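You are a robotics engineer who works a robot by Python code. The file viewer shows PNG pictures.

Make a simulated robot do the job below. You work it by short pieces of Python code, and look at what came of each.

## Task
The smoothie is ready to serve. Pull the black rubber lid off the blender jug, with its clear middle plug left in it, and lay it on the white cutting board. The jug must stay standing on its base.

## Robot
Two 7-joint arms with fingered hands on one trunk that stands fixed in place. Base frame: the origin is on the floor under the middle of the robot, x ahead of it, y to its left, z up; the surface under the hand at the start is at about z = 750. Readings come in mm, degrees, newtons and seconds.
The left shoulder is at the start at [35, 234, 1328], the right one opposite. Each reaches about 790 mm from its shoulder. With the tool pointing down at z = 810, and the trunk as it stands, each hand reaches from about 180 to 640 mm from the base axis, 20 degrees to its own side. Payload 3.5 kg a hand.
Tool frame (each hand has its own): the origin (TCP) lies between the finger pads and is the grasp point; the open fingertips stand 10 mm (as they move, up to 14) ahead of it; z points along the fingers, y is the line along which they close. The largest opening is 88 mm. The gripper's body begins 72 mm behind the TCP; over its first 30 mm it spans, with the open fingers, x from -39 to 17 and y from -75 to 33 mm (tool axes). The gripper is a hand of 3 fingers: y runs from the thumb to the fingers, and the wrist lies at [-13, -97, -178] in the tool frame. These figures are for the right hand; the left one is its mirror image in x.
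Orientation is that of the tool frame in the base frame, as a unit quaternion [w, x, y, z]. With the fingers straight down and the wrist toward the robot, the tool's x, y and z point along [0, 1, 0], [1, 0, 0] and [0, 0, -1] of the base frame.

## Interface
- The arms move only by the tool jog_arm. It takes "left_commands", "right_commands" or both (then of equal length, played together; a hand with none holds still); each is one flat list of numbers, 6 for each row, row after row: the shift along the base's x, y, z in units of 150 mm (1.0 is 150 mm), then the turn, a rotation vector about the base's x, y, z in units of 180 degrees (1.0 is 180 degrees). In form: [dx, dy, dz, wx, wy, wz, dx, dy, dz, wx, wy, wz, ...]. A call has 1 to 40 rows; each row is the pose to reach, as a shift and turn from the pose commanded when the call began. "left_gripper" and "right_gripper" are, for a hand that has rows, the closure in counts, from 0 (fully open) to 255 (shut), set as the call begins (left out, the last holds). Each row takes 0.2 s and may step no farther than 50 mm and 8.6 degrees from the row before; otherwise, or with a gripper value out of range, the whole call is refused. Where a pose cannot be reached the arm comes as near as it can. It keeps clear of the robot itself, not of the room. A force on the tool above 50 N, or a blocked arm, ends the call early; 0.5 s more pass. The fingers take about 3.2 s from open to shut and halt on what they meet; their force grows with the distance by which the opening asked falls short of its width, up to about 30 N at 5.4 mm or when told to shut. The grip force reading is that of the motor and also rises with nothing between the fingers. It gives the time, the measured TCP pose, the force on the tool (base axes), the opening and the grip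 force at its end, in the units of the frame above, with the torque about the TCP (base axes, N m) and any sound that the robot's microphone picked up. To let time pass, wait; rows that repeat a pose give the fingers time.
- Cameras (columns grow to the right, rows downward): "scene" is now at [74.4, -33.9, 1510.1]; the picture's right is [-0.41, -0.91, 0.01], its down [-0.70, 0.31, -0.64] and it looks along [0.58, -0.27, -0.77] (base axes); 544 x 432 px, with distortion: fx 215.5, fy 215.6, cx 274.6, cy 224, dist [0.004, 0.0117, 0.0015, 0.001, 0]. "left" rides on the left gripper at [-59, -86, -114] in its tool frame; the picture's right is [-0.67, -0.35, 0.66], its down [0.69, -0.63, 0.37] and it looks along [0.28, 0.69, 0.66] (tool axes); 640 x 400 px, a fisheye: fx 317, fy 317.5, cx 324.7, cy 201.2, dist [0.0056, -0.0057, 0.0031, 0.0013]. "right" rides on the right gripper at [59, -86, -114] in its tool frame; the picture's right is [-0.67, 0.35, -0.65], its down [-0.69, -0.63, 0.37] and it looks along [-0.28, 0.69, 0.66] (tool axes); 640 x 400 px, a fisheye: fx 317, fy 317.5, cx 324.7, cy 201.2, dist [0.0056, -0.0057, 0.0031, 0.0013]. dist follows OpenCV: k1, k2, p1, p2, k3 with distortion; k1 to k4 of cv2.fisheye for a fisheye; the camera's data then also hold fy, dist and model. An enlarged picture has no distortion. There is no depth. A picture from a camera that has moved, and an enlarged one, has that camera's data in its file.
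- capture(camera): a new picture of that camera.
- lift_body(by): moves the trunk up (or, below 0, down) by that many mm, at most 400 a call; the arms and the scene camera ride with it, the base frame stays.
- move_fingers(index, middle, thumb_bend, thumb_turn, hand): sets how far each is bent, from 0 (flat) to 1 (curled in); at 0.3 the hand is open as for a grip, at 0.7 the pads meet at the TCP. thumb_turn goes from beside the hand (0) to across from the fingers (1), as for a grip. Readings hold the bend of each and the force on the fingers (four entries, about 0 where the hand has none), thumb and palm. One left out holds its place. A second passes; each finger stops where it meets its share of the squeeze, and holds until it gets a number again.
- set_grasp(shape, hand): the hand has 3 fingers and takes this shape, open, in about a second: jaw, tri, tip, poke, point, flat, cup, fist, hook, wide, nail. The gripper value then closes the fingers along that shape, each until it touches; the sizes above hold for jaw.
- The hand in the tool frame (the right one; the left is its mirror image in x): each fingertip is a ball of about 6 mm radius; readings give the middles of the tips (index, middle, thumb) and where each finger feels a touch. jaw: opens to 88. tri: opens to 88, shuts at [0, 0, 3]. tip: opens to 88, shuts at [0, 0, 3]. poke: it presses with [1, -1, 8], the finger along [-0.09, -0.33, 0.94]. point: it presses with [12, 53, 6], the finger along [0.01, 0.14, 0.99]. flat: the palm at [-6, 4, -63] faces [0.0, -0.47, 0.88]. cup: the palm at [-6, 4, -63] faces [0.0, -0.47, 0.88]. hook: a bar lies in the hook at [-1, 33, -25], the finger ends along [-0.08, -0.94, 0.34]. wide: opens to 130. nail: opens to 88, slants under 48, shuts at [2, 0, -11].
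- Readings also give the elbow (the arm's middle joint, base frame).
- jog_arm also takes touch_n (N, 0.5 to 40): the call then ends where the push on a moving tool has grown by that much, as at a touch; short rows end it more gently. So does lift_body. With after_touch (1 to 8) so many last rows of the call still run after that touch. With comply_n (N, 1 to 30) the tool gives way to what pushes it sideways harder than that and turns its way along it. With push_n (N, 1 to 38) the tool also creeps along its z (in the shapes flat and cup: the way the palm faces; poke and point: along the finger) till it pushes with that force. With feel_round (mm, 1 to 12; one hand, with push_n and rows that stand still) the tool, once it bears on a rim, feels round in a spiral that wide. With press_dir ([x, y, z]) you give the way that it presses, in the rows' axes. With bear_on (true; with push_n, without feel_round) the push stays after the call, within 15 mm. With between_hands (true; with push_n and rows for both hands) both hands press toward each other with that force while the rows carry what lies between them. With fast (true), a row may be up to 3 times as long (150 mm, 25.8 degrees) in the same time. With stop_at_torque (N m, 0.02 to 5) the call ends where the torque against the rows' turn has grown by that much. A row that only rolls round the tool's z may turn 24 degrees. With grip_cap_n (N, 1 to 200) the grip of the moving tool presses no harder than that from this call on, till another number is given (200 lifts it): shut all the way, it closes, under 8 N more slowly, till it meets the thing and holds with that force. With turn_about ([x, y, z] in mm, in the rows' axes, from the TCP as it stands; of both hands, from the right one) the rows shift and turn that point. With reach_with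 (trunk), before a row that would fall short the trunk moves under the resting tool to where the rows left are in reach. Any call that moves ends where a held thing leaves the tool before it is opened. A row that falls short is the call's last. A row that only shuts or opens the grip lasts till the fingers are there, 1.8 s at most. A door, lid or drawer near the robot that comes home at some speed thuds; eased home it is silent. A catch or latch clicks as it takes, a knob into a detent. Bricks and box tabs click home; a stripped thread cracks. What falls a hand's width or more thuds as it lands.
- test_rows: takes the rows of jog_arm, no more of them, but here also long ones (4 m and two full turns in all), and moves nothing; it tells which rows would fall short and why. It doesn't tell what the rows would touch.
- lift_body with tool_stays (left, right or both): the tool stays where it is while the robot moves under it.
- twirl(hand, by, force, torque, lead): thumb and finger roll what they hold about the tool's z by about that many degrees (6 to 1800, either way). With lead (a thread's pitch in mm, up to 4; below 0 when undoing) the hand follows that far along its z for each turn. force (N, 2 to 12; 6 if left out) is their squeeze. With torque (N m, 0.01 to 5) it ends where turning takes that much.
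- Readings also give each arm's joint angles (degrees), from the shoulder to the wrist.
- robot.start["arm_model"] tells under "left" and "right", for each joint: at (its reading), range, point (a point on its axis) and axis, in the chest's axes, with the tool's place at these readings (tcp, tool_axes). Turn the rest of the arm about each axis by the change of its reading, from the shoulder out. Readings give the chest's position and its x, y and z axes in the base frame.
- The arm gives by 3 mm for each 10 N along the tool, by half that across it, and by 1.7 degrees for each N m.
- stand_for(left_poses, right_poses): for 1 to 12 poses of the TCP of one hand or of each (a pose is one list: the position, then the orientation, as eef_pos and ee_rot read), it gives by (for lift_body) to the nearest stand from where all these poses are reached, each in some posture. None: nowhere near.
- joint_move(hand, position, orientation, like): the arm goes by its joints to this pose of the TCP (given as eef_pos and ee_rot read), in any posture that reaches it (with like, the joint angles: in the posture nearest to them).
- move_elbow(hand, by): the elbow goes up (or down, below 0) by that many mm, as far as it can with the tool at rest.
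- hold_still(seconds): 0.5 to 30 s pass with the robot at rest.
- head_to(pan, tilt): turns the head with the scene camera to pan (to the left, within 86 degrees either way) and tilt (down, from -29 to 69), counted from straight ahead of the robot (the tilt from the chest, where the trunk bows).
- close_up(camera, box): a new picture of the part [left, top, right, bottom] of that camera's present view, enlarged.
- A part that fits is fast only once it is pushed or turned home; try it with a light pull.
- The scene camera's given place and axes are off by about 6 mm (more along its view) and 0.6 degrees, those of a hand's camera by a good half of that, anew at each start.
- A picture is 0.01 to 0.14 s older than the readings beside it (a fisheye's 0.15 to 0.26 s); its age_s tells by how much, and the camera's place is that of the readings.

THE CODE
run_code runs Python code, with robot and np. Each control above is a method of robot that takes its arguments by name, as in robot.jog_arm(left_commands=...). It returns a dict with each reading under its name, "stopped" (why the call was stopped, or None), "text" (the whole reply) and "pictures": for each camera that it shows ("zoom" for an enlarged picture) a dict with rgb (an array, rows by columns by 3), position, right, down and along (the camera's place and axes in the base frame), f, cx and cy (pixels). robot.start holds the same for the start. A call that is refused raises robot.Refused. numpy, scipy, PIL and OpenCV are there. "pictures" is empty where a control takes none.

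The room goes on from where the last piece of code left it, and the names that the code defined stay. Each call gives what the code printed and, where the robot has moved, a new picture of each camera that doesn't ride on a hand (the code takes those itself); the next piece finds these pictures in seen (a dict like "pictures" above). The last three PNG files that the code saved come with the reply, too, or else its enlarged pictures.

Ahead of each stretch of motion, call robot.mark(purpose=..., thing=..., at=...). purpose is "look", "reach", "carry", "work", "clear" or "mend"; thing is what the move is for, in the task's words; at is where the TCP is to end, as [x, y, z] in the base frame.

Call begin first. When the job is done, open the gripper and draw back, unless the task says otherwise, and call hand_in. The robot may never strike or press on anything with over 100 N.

Request:
begin()

```text
The code runs in /workdir/runs/start0.
time: 0.0
left_eef_pos: [496.0, 104.5, 1290.4]
left_ee_rot: [0.0, 0.707, 0.708, -0.001]
left_wrist_force: [0.7, -0.6, 0.1]
left_ft_torque: [0.04, 0.02, 0.02]
left_width: 87.7
left_grip_force: 0.1
left_shape: jaw
left_bend: [0.3, 0.3, 0.3, 0.97]
left_finger forces: [0.1, 0.0, 0.1, 0.0, 0.0, 0.1]
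left_fingertips: [[-4.7, 49.0, 1.2], [8.7, 50.3, 3.2], [0.4, -49.7, 0.9]]
left_joint angles: [92.4, 52.7, -59.0, 104.2, 106.7, -112.2, 105.8]
left_elbow: [297.3, 374.3, 1396.6]
right_eef_pos: [329.2, -236.8, 1347.9]
right_ee_rot: [0.0, 0.707, 0.707, 0.0]
right_wrist_force: [-0.3, 0.7, 0.7]
right_ft_torque: [0.0, -0.02, 0.0]
right_width: 87.6
right_grip_force: 0.0
right_shape: jaw
right_bend: [0.3, 0.3, 0.3, 0.97]
right_finger forces: [0.0, 0.0, 0.0, 0.0, 0.0, 0.0]
right_fingertips: [[5.5, 49.2, 3.1], [-9.3, 49.5, 3.0], [-0.4, -50.2, 0.4]]
right_joint angles: [10.3, 134.7, 25.6, 129.0, -84.3, 71.3, -144.0]
right_elbow: [21.0, -445.0, 1529.1]
trunk travel left (down, up): [-382.0, 72.0]
chest position: [-22.5, -1.1, 1308.5]
chest axes: [[0.9999, 0.0004, -0.0169], [-0.0004, 1.0, 0.0005], [0.0169, -0.0005, 0.9999]]
head pan, tilt: [-24.1, 49.3]
at 0 s; pictures: scene
```

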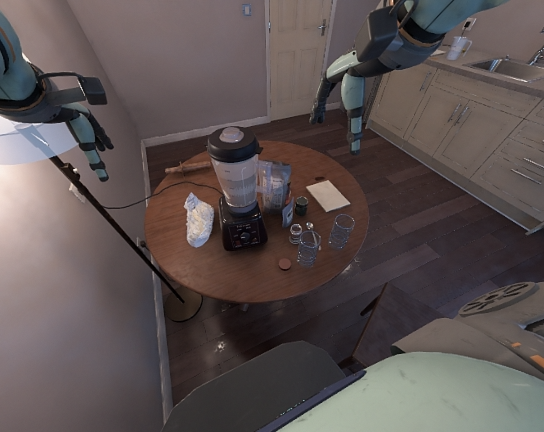

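```python
import numpy as np
from PIL import Image
S=robot.start
print(S.keys())
p=S['pictures']['scene']
print({k:v for k,v in p.items() if k!='rgb'})
def save(pic,name,scale=1):
    im=Image.fromarray(np.asarray(pic['rgb']).astype(np.uint8))
    if scale!=1: im=im.resize((int(im.width*scale),int(im.height*scale)),Image.LANCZOS)
    im.save(name)
z1=robot.close_up(camera='scene',box=[140,110,380,310])['pictures']
print(z1.keys())
z1=z1['zoom'];print({k:v for k,v in z1.items() if k!='rgb'}, z1['rgb'].shape)
z2=robot.close_up(camera='scene',box=[190,115,280,195])['pictures']['zoom']
save(z1,'a.png');save(z2,'b.png')
print(S['arm_model'])
```

```text
dict_keys(['stopped', 'text', 'time', 'left_eef_pos', 'left_ee_rot', 'left_wrist_force', 'left_ft_torque', 'left_width', 'left_grip_force', 'left_shape', 'left_bend', 'left_finger forces', 'left_fingertips', 'left_joint angles', 'left_elbow', 'right_eef_pos', 'right_ee_rot', 'right_wrist_force', 'right_ft_torque', 'right_width', 'right_grip_force', 'right_shape', 'right_bend', 'right_finger forces', 'right_fingertips', 'right_joint angles', 'right_elbow', 'trunk travel left (down, up)', 'chest position', 'chest axes', 'head pan, tilt', 'pictures', 'arm_model'])
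{'position': array([  74.4,  -33.9, 1510.1]), 'right': array([-0.4083, -0.9128,  0.0065]), 'down': array([-0.7031,  0.3099, -0.6401]), 'along': array([ 0.5823, -0.2659, -0.7683]), 'f': 215.5, 'cx': 274.6, 'cy': 224.0, 'fy': 215.6, 'dist': array([0.004 , 0.0117, 0.0015, 0.001 , 0.    ]), 'model': 'radial', 'age_s': 0.045}
dict_keys(['zoom'])
{'position': array([  74.4,  -33.9, 1510.1]), 'right': array([-0.4083, -0.9128,  0.0065]), 'down': array([-0.7031,  0.3099, -0.6401]), 'along': array([ 0.5823, -0.2659, -0.7683]), 'f': 469.6, 'cx': 303.9, 'cy': 248.3, 'age_s': 0.045} (435, 544, 3)
{'left': {'at': [92.41, 52.72, -59.03, 104.2, 106.72, -112.18, 105.75], 'range': [[-66.0, 170.0], [-23.0, 147.0], [-147.0, 147.0], [2.0, 144.0], [-164.0, 164.0], [-164.0, 164.0], [-172.0, 172.0]], 'point': [[37.9, 173.6, 1.1], [57.8, 234.9, 20.9], [131.2, 284.1, 39.5], [316.3, 375.2, 91.6], [366.3, 299.3, 122.1], [417.2, 117.9, 170.0], [451.1, 117.9, 126.7]], 'axis': [[0.0005, -0.9555, -0.2951], [-0.0436, -0.2948, 0.9546], [-0.8128, -0.5451, -0.2055], [0.3363, -0.1511, -0.9295], [-0.2617, 0.9332, -0.2464], [-0.9649, 0.2339, -0.1192], [-0.6157, 0.0002, 0.788]], 'slides': [False, False, False, False, False, False, False], 'tcp': [517.2, 105.1, -6.1], 'tool_axes': [[-0.0011, 1.0, -0.0011], [0.9999, 0.0011, 0.0175], [0.0175, -0.0011, -0.9999]]}, 'right': {'at': [10.27, 134.68, 25.57, 129.04, -84.29, 71.29, -143.96], 'range': [[-66.0, 170.0], [-23.0, 147.0], [-147.0, 147.0], [2.0, 144.0], [-164.0, 164.0], [-164.0, 164.0], [-172.0, 172.0]], 'point': [[37.9, -172.4, 1.2], [41.4, -239.7, 1.6], [33.9, -304.1, 64.5], [40.0, -444.3, 224.4], [116.0, -388.0, 240.6], [249.8, -248.0, 224.2], [283.7, -248.0, 180.8]], 'axis': [[-0.0005, -0.9552, 0.296], [-0.9837, -0.0528, -0.1719], [-0.0834, -0.7129, 0.6963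], [-0.5682, 0.608, 0.5544], [0.6884, 0.7204, -0.0846], [-0.0931, 0.7001, -0.7079], [0.6161, -0.0001, -0.7877]], 'slides': [False, False, False, False, False, False, False], 'tcp': [349.8, -235.3, 48.1], 'tool_axes': [[0.0, 1.0, -0.0001], [0.9998, 0.0, 0.018], [0.018, -0.0001, -0.9998]]}}
at 0 s; pictures: a.png, b.png
```

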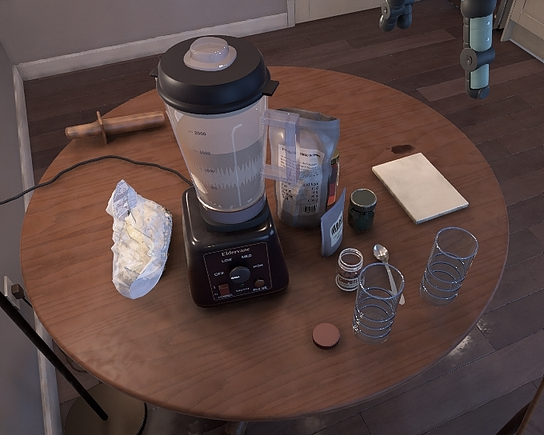

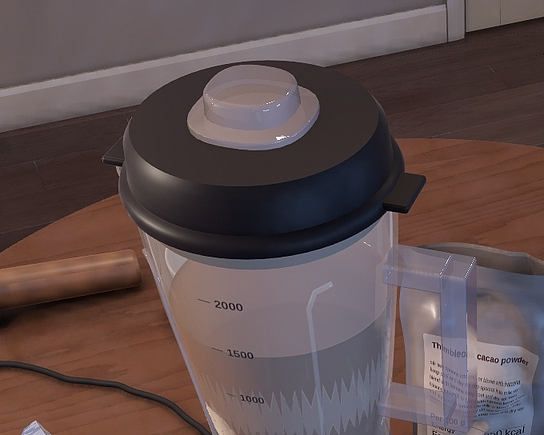

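```python
L0=robot.capture(camera='left')['pictures']['left']
R0=robot.capture(camera='right')['pictures']['right']
for q in (L0,R0): print({k:v for k,v in q.items() if k!='rgb'})
save(L0,'a.png',1.5);save(R0,'b.png',1.5)
```

```text
{'position': array([ 411.6,   44.6, 1404.9]), 'right': array([-0.3464, -0.6723, -0.6542]), 'down': array([-0.632 ,  0.6826, -0.3668]), 'along': array([ 0.6932,  0.2864, -0.6614]), 'f': 317.0, 'cx': 324.7, 'cy': 201.2, 'fy': 317.5, 'dist': array([ 0.0056, -0.0057,  0.0031,  0.0013]), 'model': 'fisheye', 'age_s': 0.192}
{'position': array([ 243.6, -177.5, 1463. ]), 'right': array([ 0.3495, -0.6699,  0.655 ]), 'down': array([-0.629 , -0.686 , -0.3659]), 'along': array([ 0.6944, -0.2842, -0.6611]), 'f': 317.0, 'cx': 324.7, 'cy': 201.2, 'fy': 317.5, 'dist': array([ 0.0056, -0.0057,  0.0031,  0.0013]), 'model': 'fisheye', 'age_s': 0.235}
at 0 s; pictures: a.png, b.png
```

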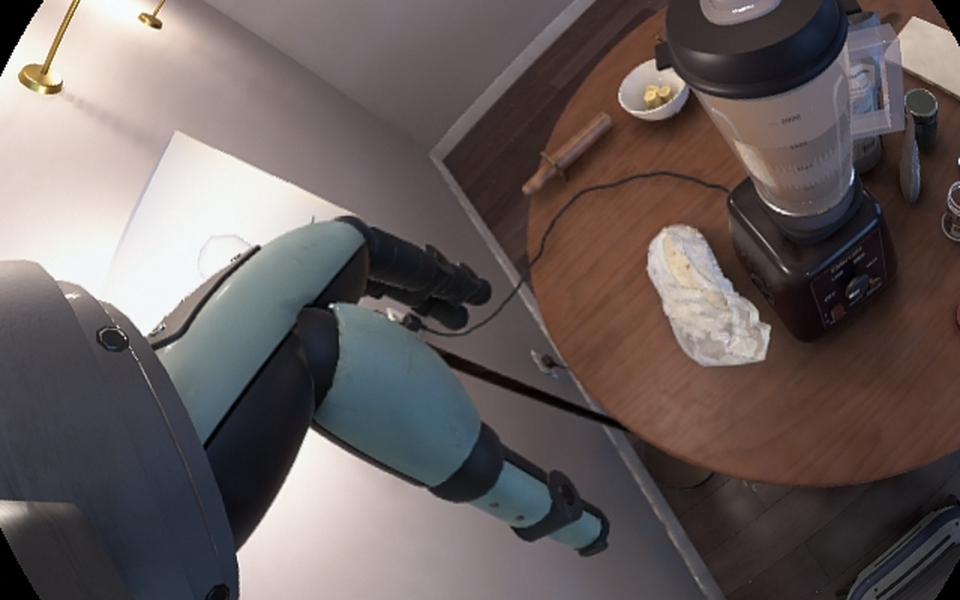

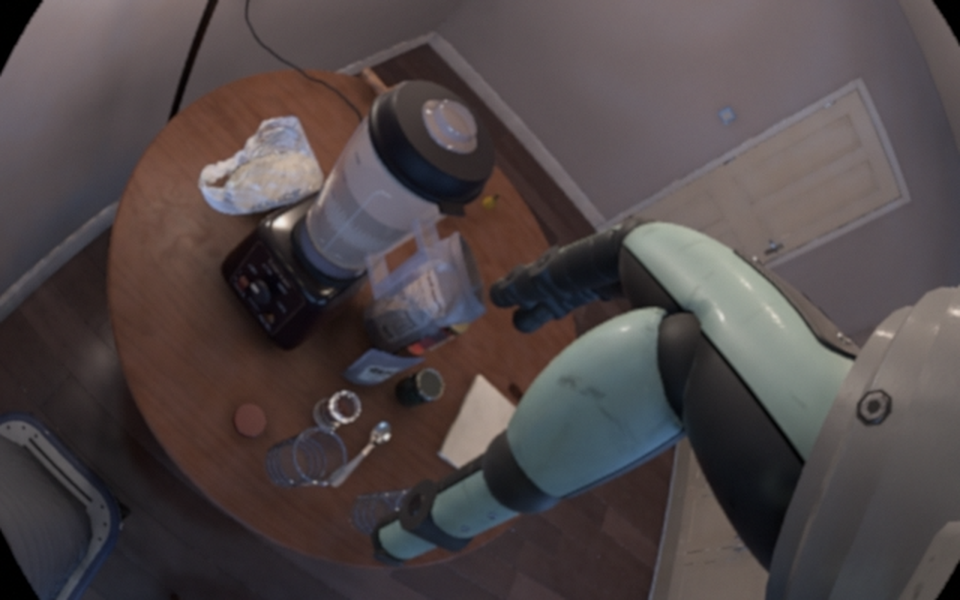

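```python
zl=robot.close_up(camera='left',box=[420,0,620,160])['pictures']['zoom']
zr=robot.close_up(camera='right',box=[190,40,350,200])['pictures']['zoom']
zs=robot.close_up(camera='scene',box=[180,115,300,265])['pictures']['zoom']
for q in (zl,zr,zs): print({k:v for k,v in q.items() if k!='rgb'},q['rgb'].shape)
save(zl,'a.png',2);save(zr,'b.png',2);save(zs,'c.png',2)
```

```text
{'position': array([ 411.6,   44.6, 1404.9]), 'right': array([-0.3464, -0.6723, -0.6542]), 'down': array([-0.632 ,  0.6826, -0.3668]), 'along': array([ 0.6932,  0.2864, -0.6614]), 'f': 460.6, 'cx': -143.8, 'cy': 617.3, 'age_s': 0.192} (640, 640, 3)
{'position': array([ 243.6, -177.5, 1463. ]), 'right': array([ 0.3495, -0.6699,  0.655 ]), 'down': array([-0.629 , -0.686 , -0.3659]), 'along': array([ 0.6944, -0.2842, -0.6611]), 'f': 1079.5, 'cx': 541.9, 'cy': 643.7, 'age_s': 0.235} (640, 640, 3)
{'position': array([  74.4,  -33.9, 1510.1]), 'right': array([-0.4083, -0.9128,  0.0065]), 'down': array([-0.7031,  0.3099, -0.6401]), 'along': array([ 0.5823, -0.2659, -0.7683]), 'f': 625.5, 'cx': 372.3, 'cy': 316.3, 'age_s': 0.045} (435, 544, 3)
at 0 s; pictures: a.png, b.png, c.png
```

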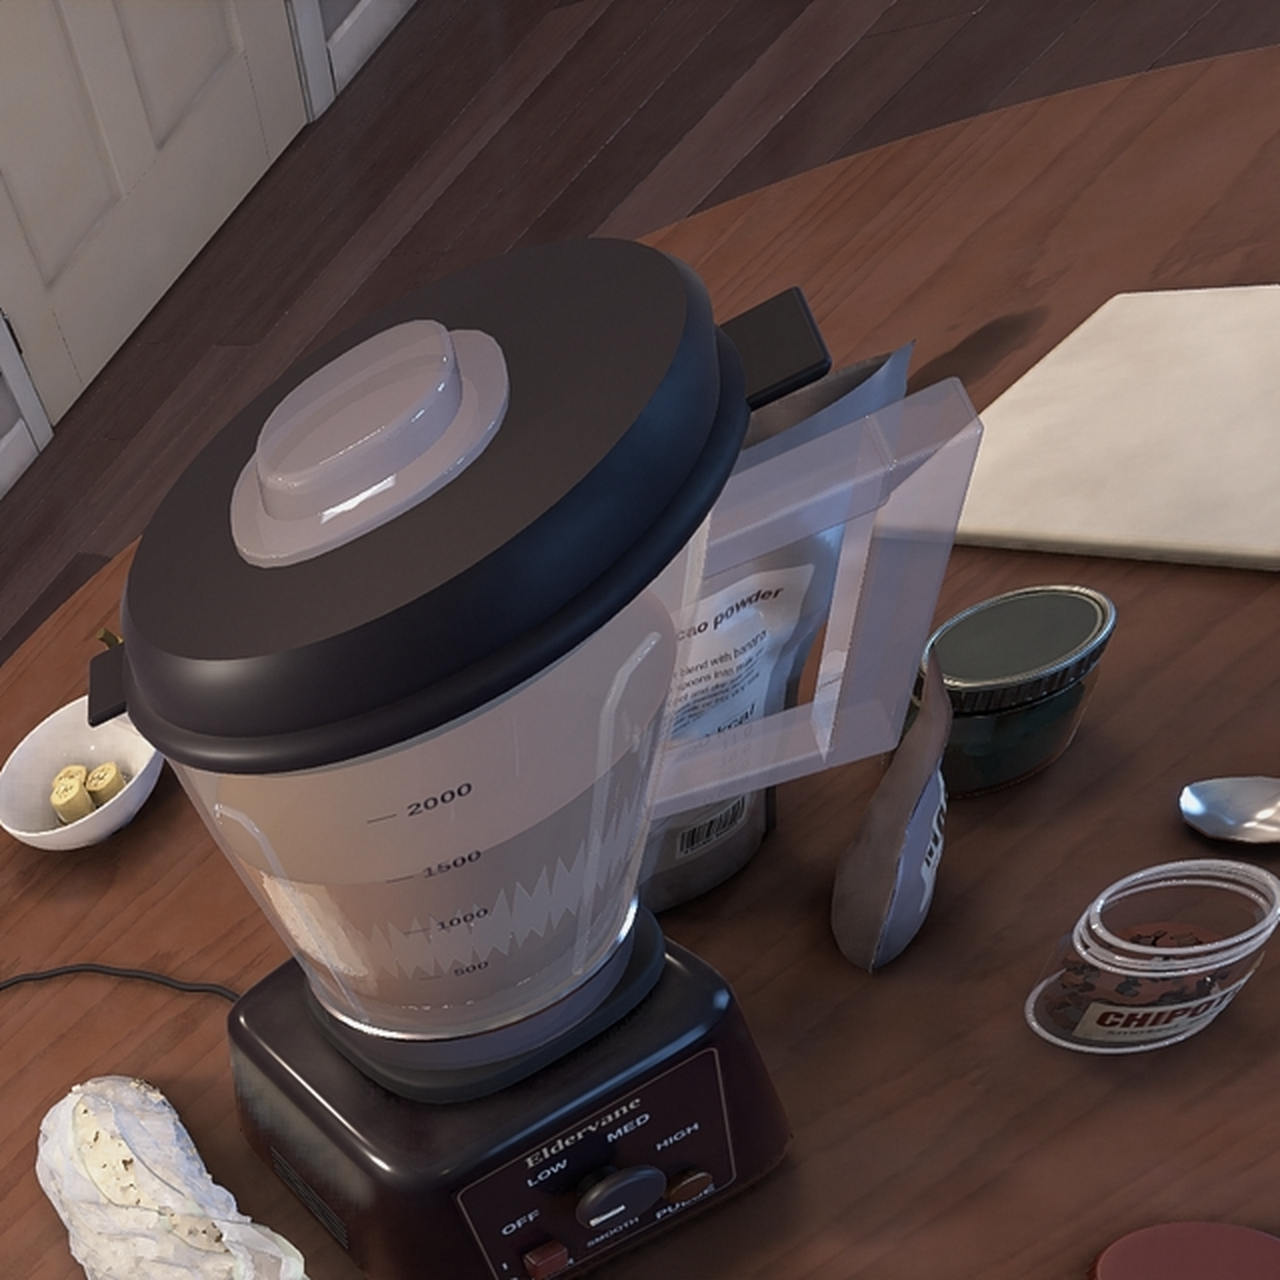

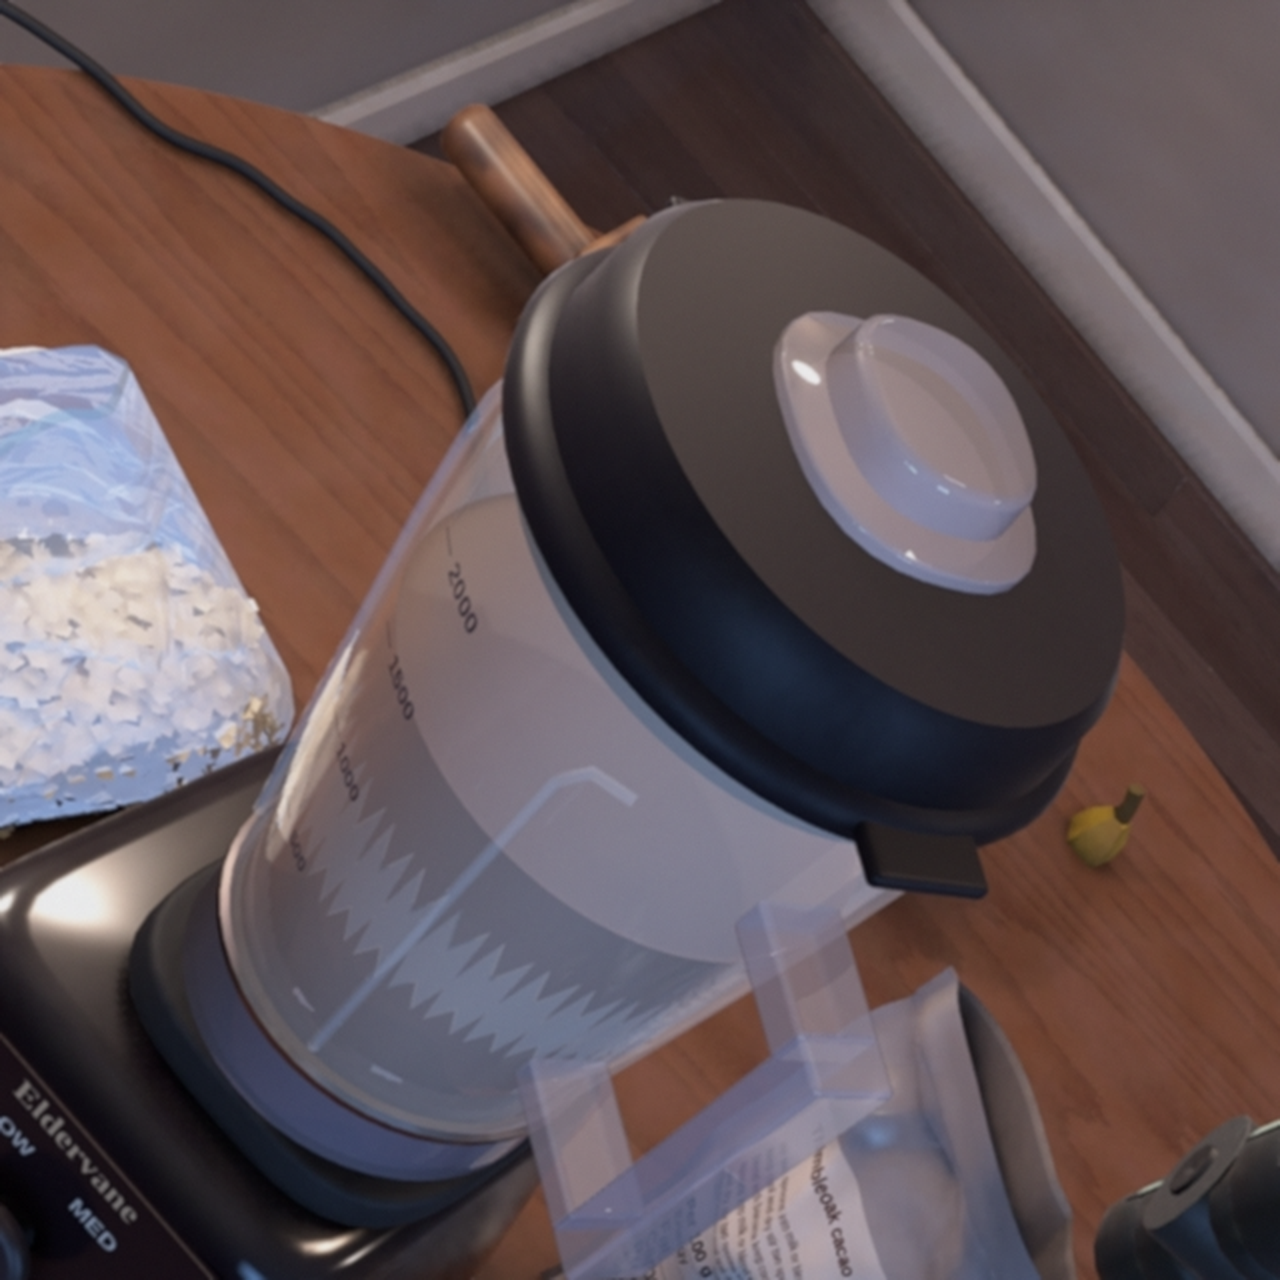

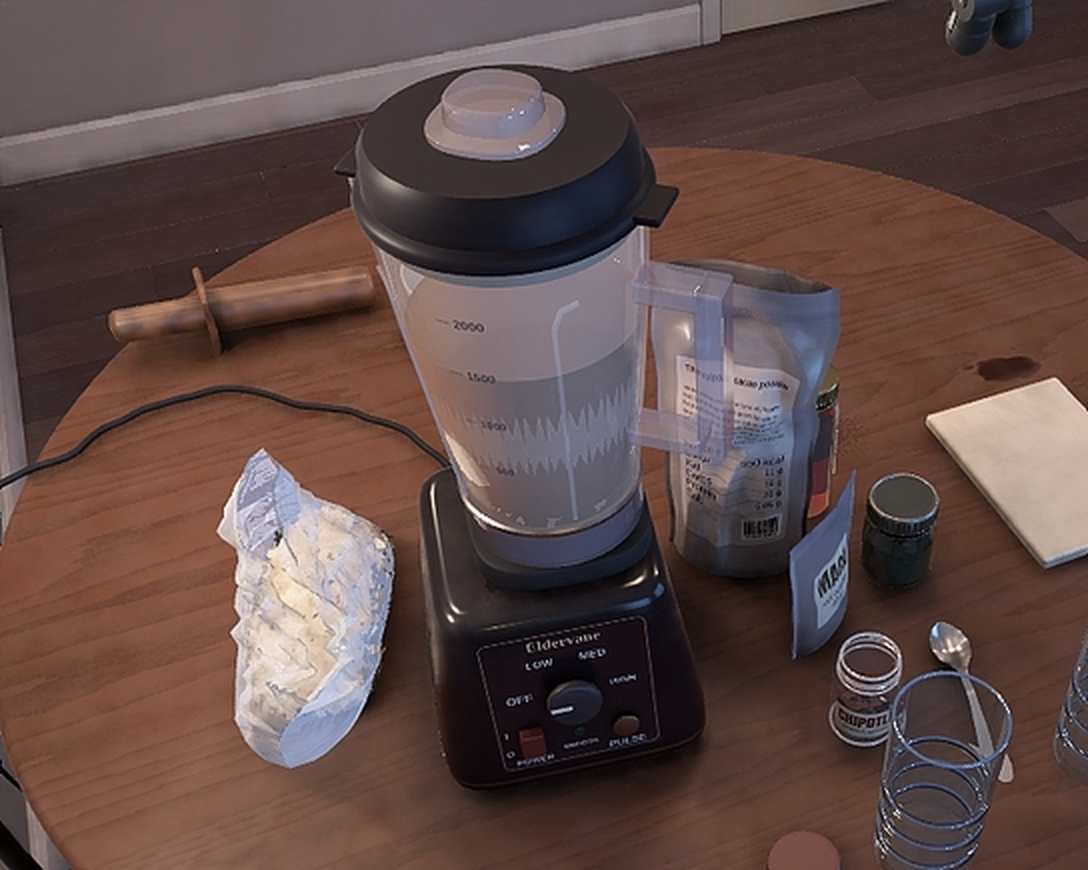

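```python
import cv2
from scipy.optimize import least_squares
from scipy.spatial.transform import Rotation as Rot
def ray(pic,u,v,s=1):
    u=(u+0.5)/s-0.5; v=(v+0.5)/s-0.5
    f=pic['f'];fy=pic.get('fy',f)
    K=np.array([[f,0,pic['cx']],[0,fy,pic['cy']],[0,0,1.]])
    pt=np.array([[[u,v]]],float)
    if pic.get('model')=='fisheye': x,y=cv2.fisheye.undistortPoints(pt,K,np.array(pic['dist']))[0,0]
    elif pic.get('model')=='radial': x,y=cv2.undistortPoints(pt,K,np.array(pic['dist']))[0,0]
    else: x,y=(u-pic['cx'])/f,(v-pic['cy'])/fy
    d=x*np.array(pic['right'])+y*np.array(pic['down'])+np.array(pic['along'])
    return np.array(pic['position'],float),d/np.linalg.norm(d)
def proj(pic,P,s=1):
    P=np.atleast_2d(np.array(P,float))-pic['position']
    c=np.stack([P@pic['right'],P@pic['down'],P@pic['along']],1)
    f=pic['f'];fy=pic.get('fy',f)
    K=np.array([[f,0,pic['cx']],[0,fy,pic['cy']],[0,0,1.]])
    if pic.get('model')=='fisheye':
        r=np.hypot(c[:,0],c[:,1]);th=np.arctan2(r,c[:,2]);k=pic['dist']
        td=th*(1+k[0]*th**2+k[1]*th**4+k[2]*th**6+k[3]*th**8)
        uv=np.stack([f*td*c[:,0]/r+pic['cx'],fy*td*c[:,1]/r+pic['cy']],1)
    elif pic.get('model')=='radial': uv=cv2.projectPoints(c,np.zeros(3),np.zeros(3),K,np.array(pic['dist']))[0][:,0]
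    else: uv=np.stack([f*c[:,0]/c[:,2]+pic['cx'],fy*c[:,1]/c[:,2]+pic['cy']],1)
    return (uv+0.5)*s-0.5
def tri(rs):
    A=np.zeros((3,3));b=np.zeros(3)
    for o,d in rs:
        M=np.eye(3)-np.outer(d,d);A+=M;b+=M@o
    P=np.linalg.solve(A,b)
    return P.round(1),[round(float(np.linalg.norm(np.cross(P-o,d))),1) for o,d in rs]
def onz(r,z):
    o,d=r;return o+d*(z-o[2])/d[2]
pts={'tabR far':[(797,288),(985,890),(679,189)],'tabR near':[(830,360),(872,880),(659,221)],
'handle top far':[(957,378),(890,1095),(733,277)],'handle top near':[(983,425),(817,1095),(722,296)],
'2000 tick l':[(368,822),(447,527),(436,320)],
'handle bot in near':[(652,815),(522,1070),(630,443)],
'tabL near':[(88,720),None,(335,170)],
'board c1':[(1118,294),None,(1055,378)],
'MED':[(628,1127),(92,1225),(592,655)],
'jar':[(1020,635),None,(903,496)],
'plug top':[(355,400),(945,410),(492,91)],
}
for k,v in pts.items():
    print(k,tri([ray(p_,*uv,2) for p_,uv in zip((zl,zr,zs),v) if uv]))
# lid top circle
top={'l':[(200,659),(150,640),(133,600),(160,510),(300,644),(450,575),(600,455),(675,350),(686,300),(660,255),(600,238),(500,257),(400,300)],
'r':[(638,300),(650,390),(700,500),(800,620),(900,692),(1000,725),(1070,718),(1115,660),(1122,570),(1060,420),(950,290),(850,227),(750,201),(680,213)],
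's':[(362,140),(380,175),(430,196),(500,200),(570,184),(620,150),(628,120),(600,86),(550,69),(420,80),(380,105)]}
def res(x):
    r=[]
    for k,pic in zip('lrs',(zl,zr,zs)):
        for uv in top[k]:
            P=onz(ray(pic,*uv,2),x[2]); r.append(np.hypot(P[0]-x[0],P[1]-x[1])-x[3])
    return np.array(r)
o=least_squares(res,[550,-150,1200,70]);print(o.x,o.fun.round(1))
for uv in [(372,168),(420,153),(468,204),(417,221)]:
    print(onz(ray(z1,*uv),760).round(0))
```

```text
tabR far (array([ 633.2, -243.2, 1155.8]), [1.9, 3.5, 4.9])
tabR near (array([ 607.8, -222.2, 1156.3]), [1.8, 3.3, 4.8])
handle top far (array([ 610.1, -263.9, 1111.4]), [1.6, 3.5, 4.8])
handle top near (array([ 593.1, -250.1, 1112.7]), [1.9, 3.4, 5.1])
2000 tick l (array([ 629.7, -106. , 1117.2]), [1.7, 2.6, 4.1])
handle bot in near (array([ 630.4, -204.4,  999.2]), [1.1, 3.7, 4.7])
tabL near (array([ 736.3,  -88.3, 1147.2]), [1.4, 1.4])
board c1 (array([ 839.7, -714. ,  728.6]), [1.7, 1.7])
MED (array([ 591.3, -153.4,  862.4]), [1.5, 3.5, 4.5])
jar (array([ 684. , -449.3,  808.3]), [2.2, 2.2])
plug top (array([ 673.9, -162.5, 1205.1]), [2.3, 2.7, 4.6])
[ 678.56624102 -162.48646688 1184.87808593   66.73389476] [ 1.  -0.  -2.  -3.4  0.6  0.2 -0.4 -0.5 -0.8 -1.9 -2.4 -3.6 -4.   1.
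  0.2 -0.1 -1.  -1.7 -2.3 -1.6 -1.9  0.5  3.2  5.3  3.6  2.3  2.8 -4.7
 -2.8 -1.   1.2  3.2  5.2  5.2  3.8  1.8 -1.1 -3.8]
[ 808. -548.  760.]
[ 809. -687.  760.]
[ 612. -687.  760.]
[ 614. -552.  760.]
at 0 s; pictures: none, as the robot has not moved
```

```python
za=robot.close_up(camera='scene',box=[285,160,375,275])['pictures']['zoom']
zb=robot.close_up(camera='scene',box=[290,0,470,160])['pictures']['zoom']
zc=robot.close_up(camera='right',box=[225,100,335,205])['pictures']['zoom']
save(za,'a.png',2);save(zb,'b.png',2);save(zc,'c.png',2)
```

```text
at 0 s; pictures: a.png, b.png, c.png
```

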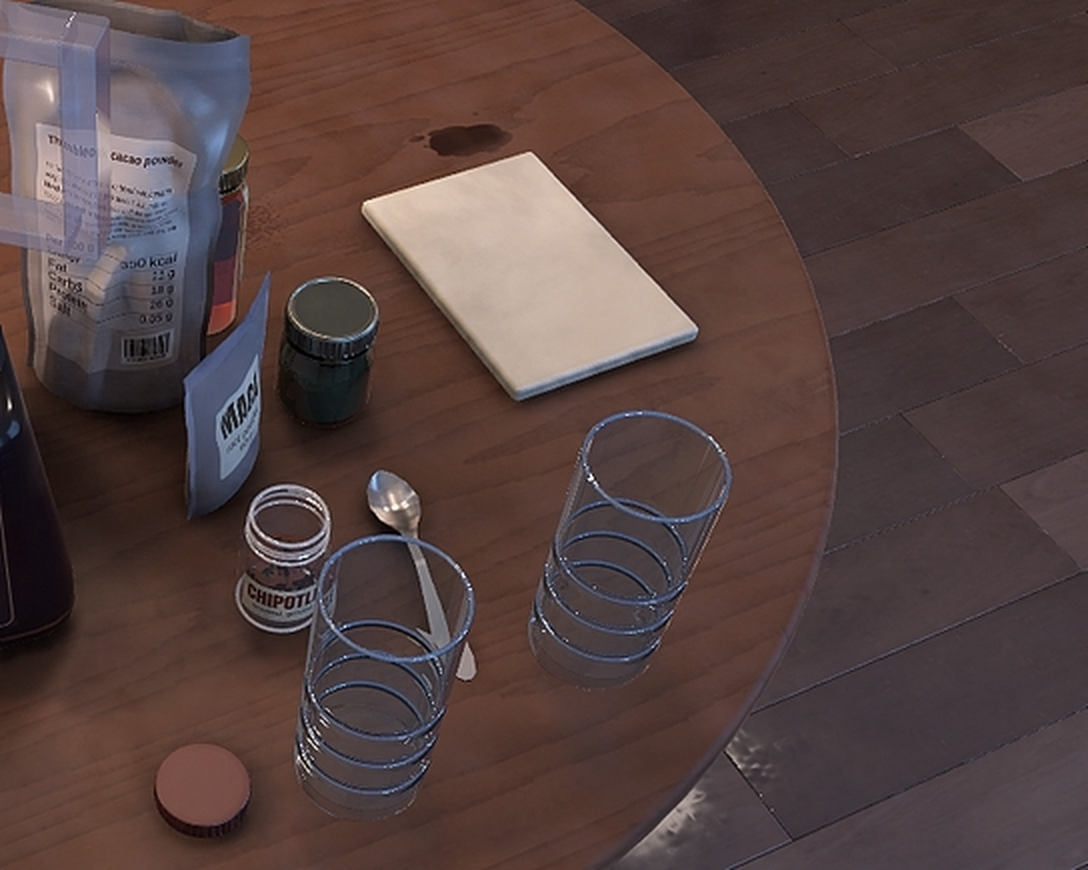

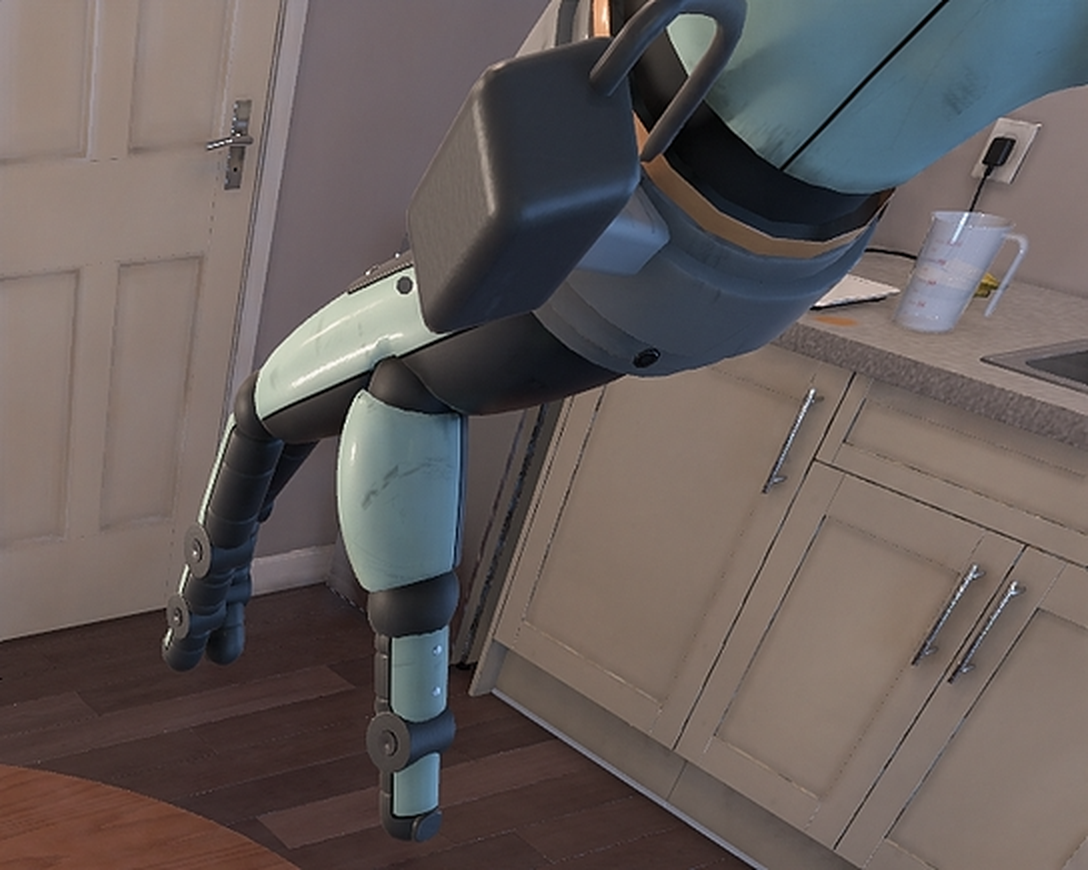

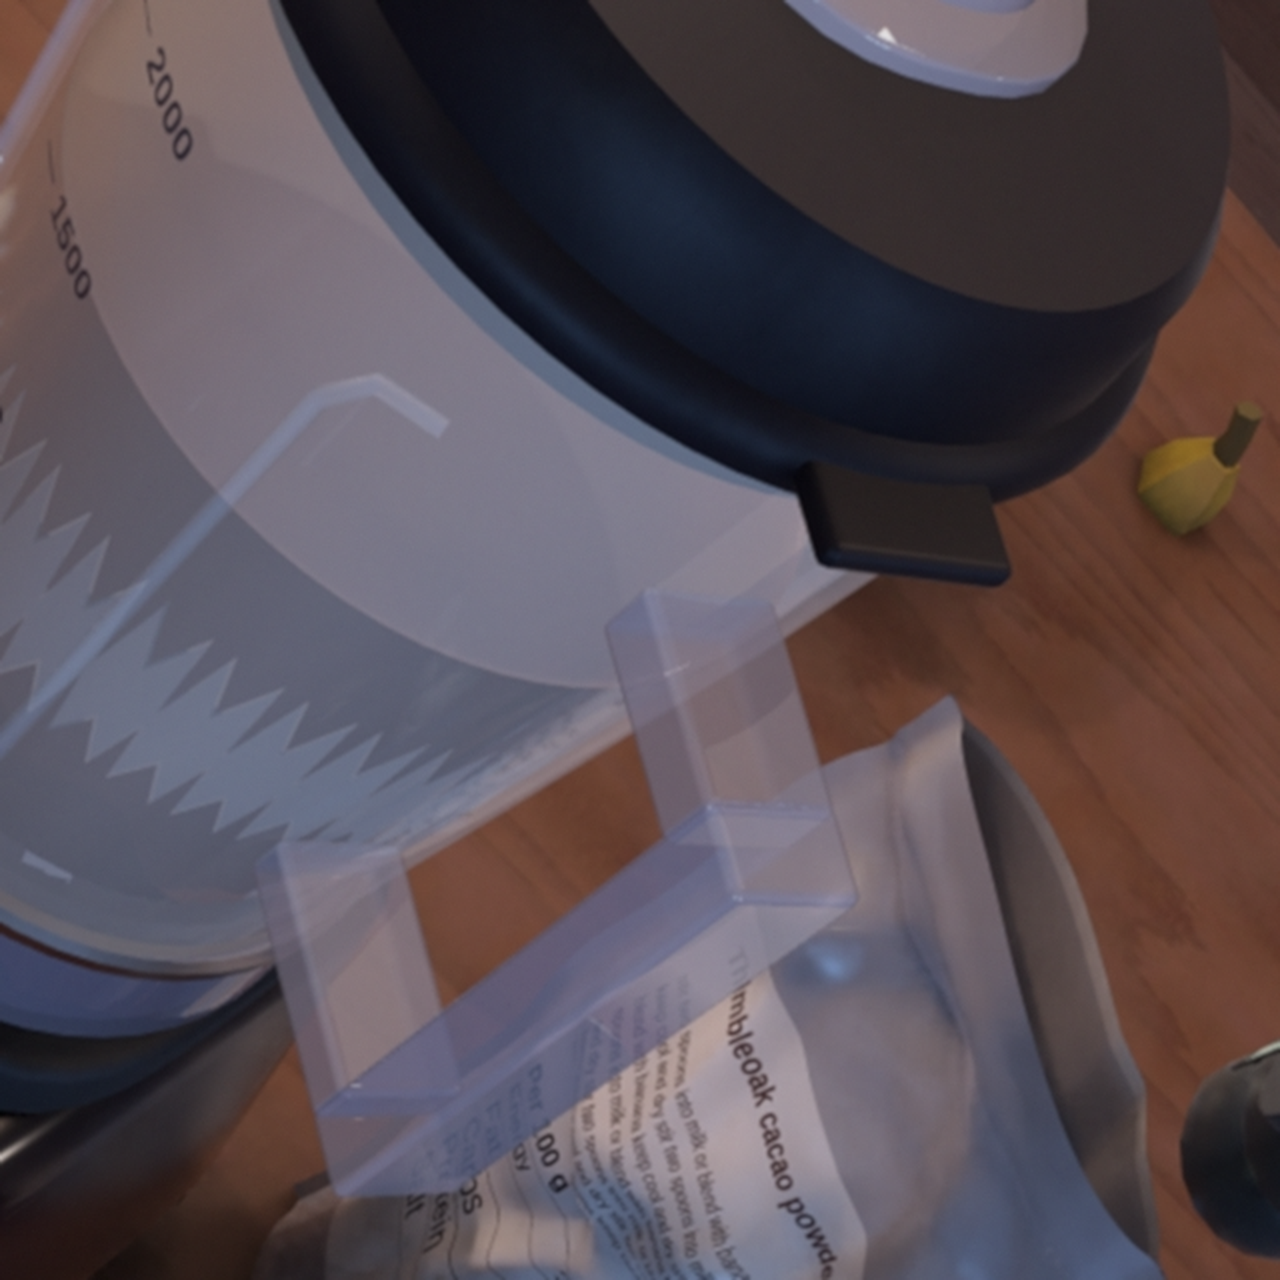

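```python
zd=robot.close_up(camera='right',box=[140,190,350,385])['pictures']['zoom']
ze=robot.close_up(camera='left',box=[540,0,640,100])['pictures']['zoom']
zf=robot.close_up(camera='scene',box=[0,60,220,330])['pictures']['zoom']
save(zd,'a.png',2);save(ze,'b.png',2);save(zf,'c.png',2)
```

```text
at 0 s; pictures: a.png, b.png, c.png
```

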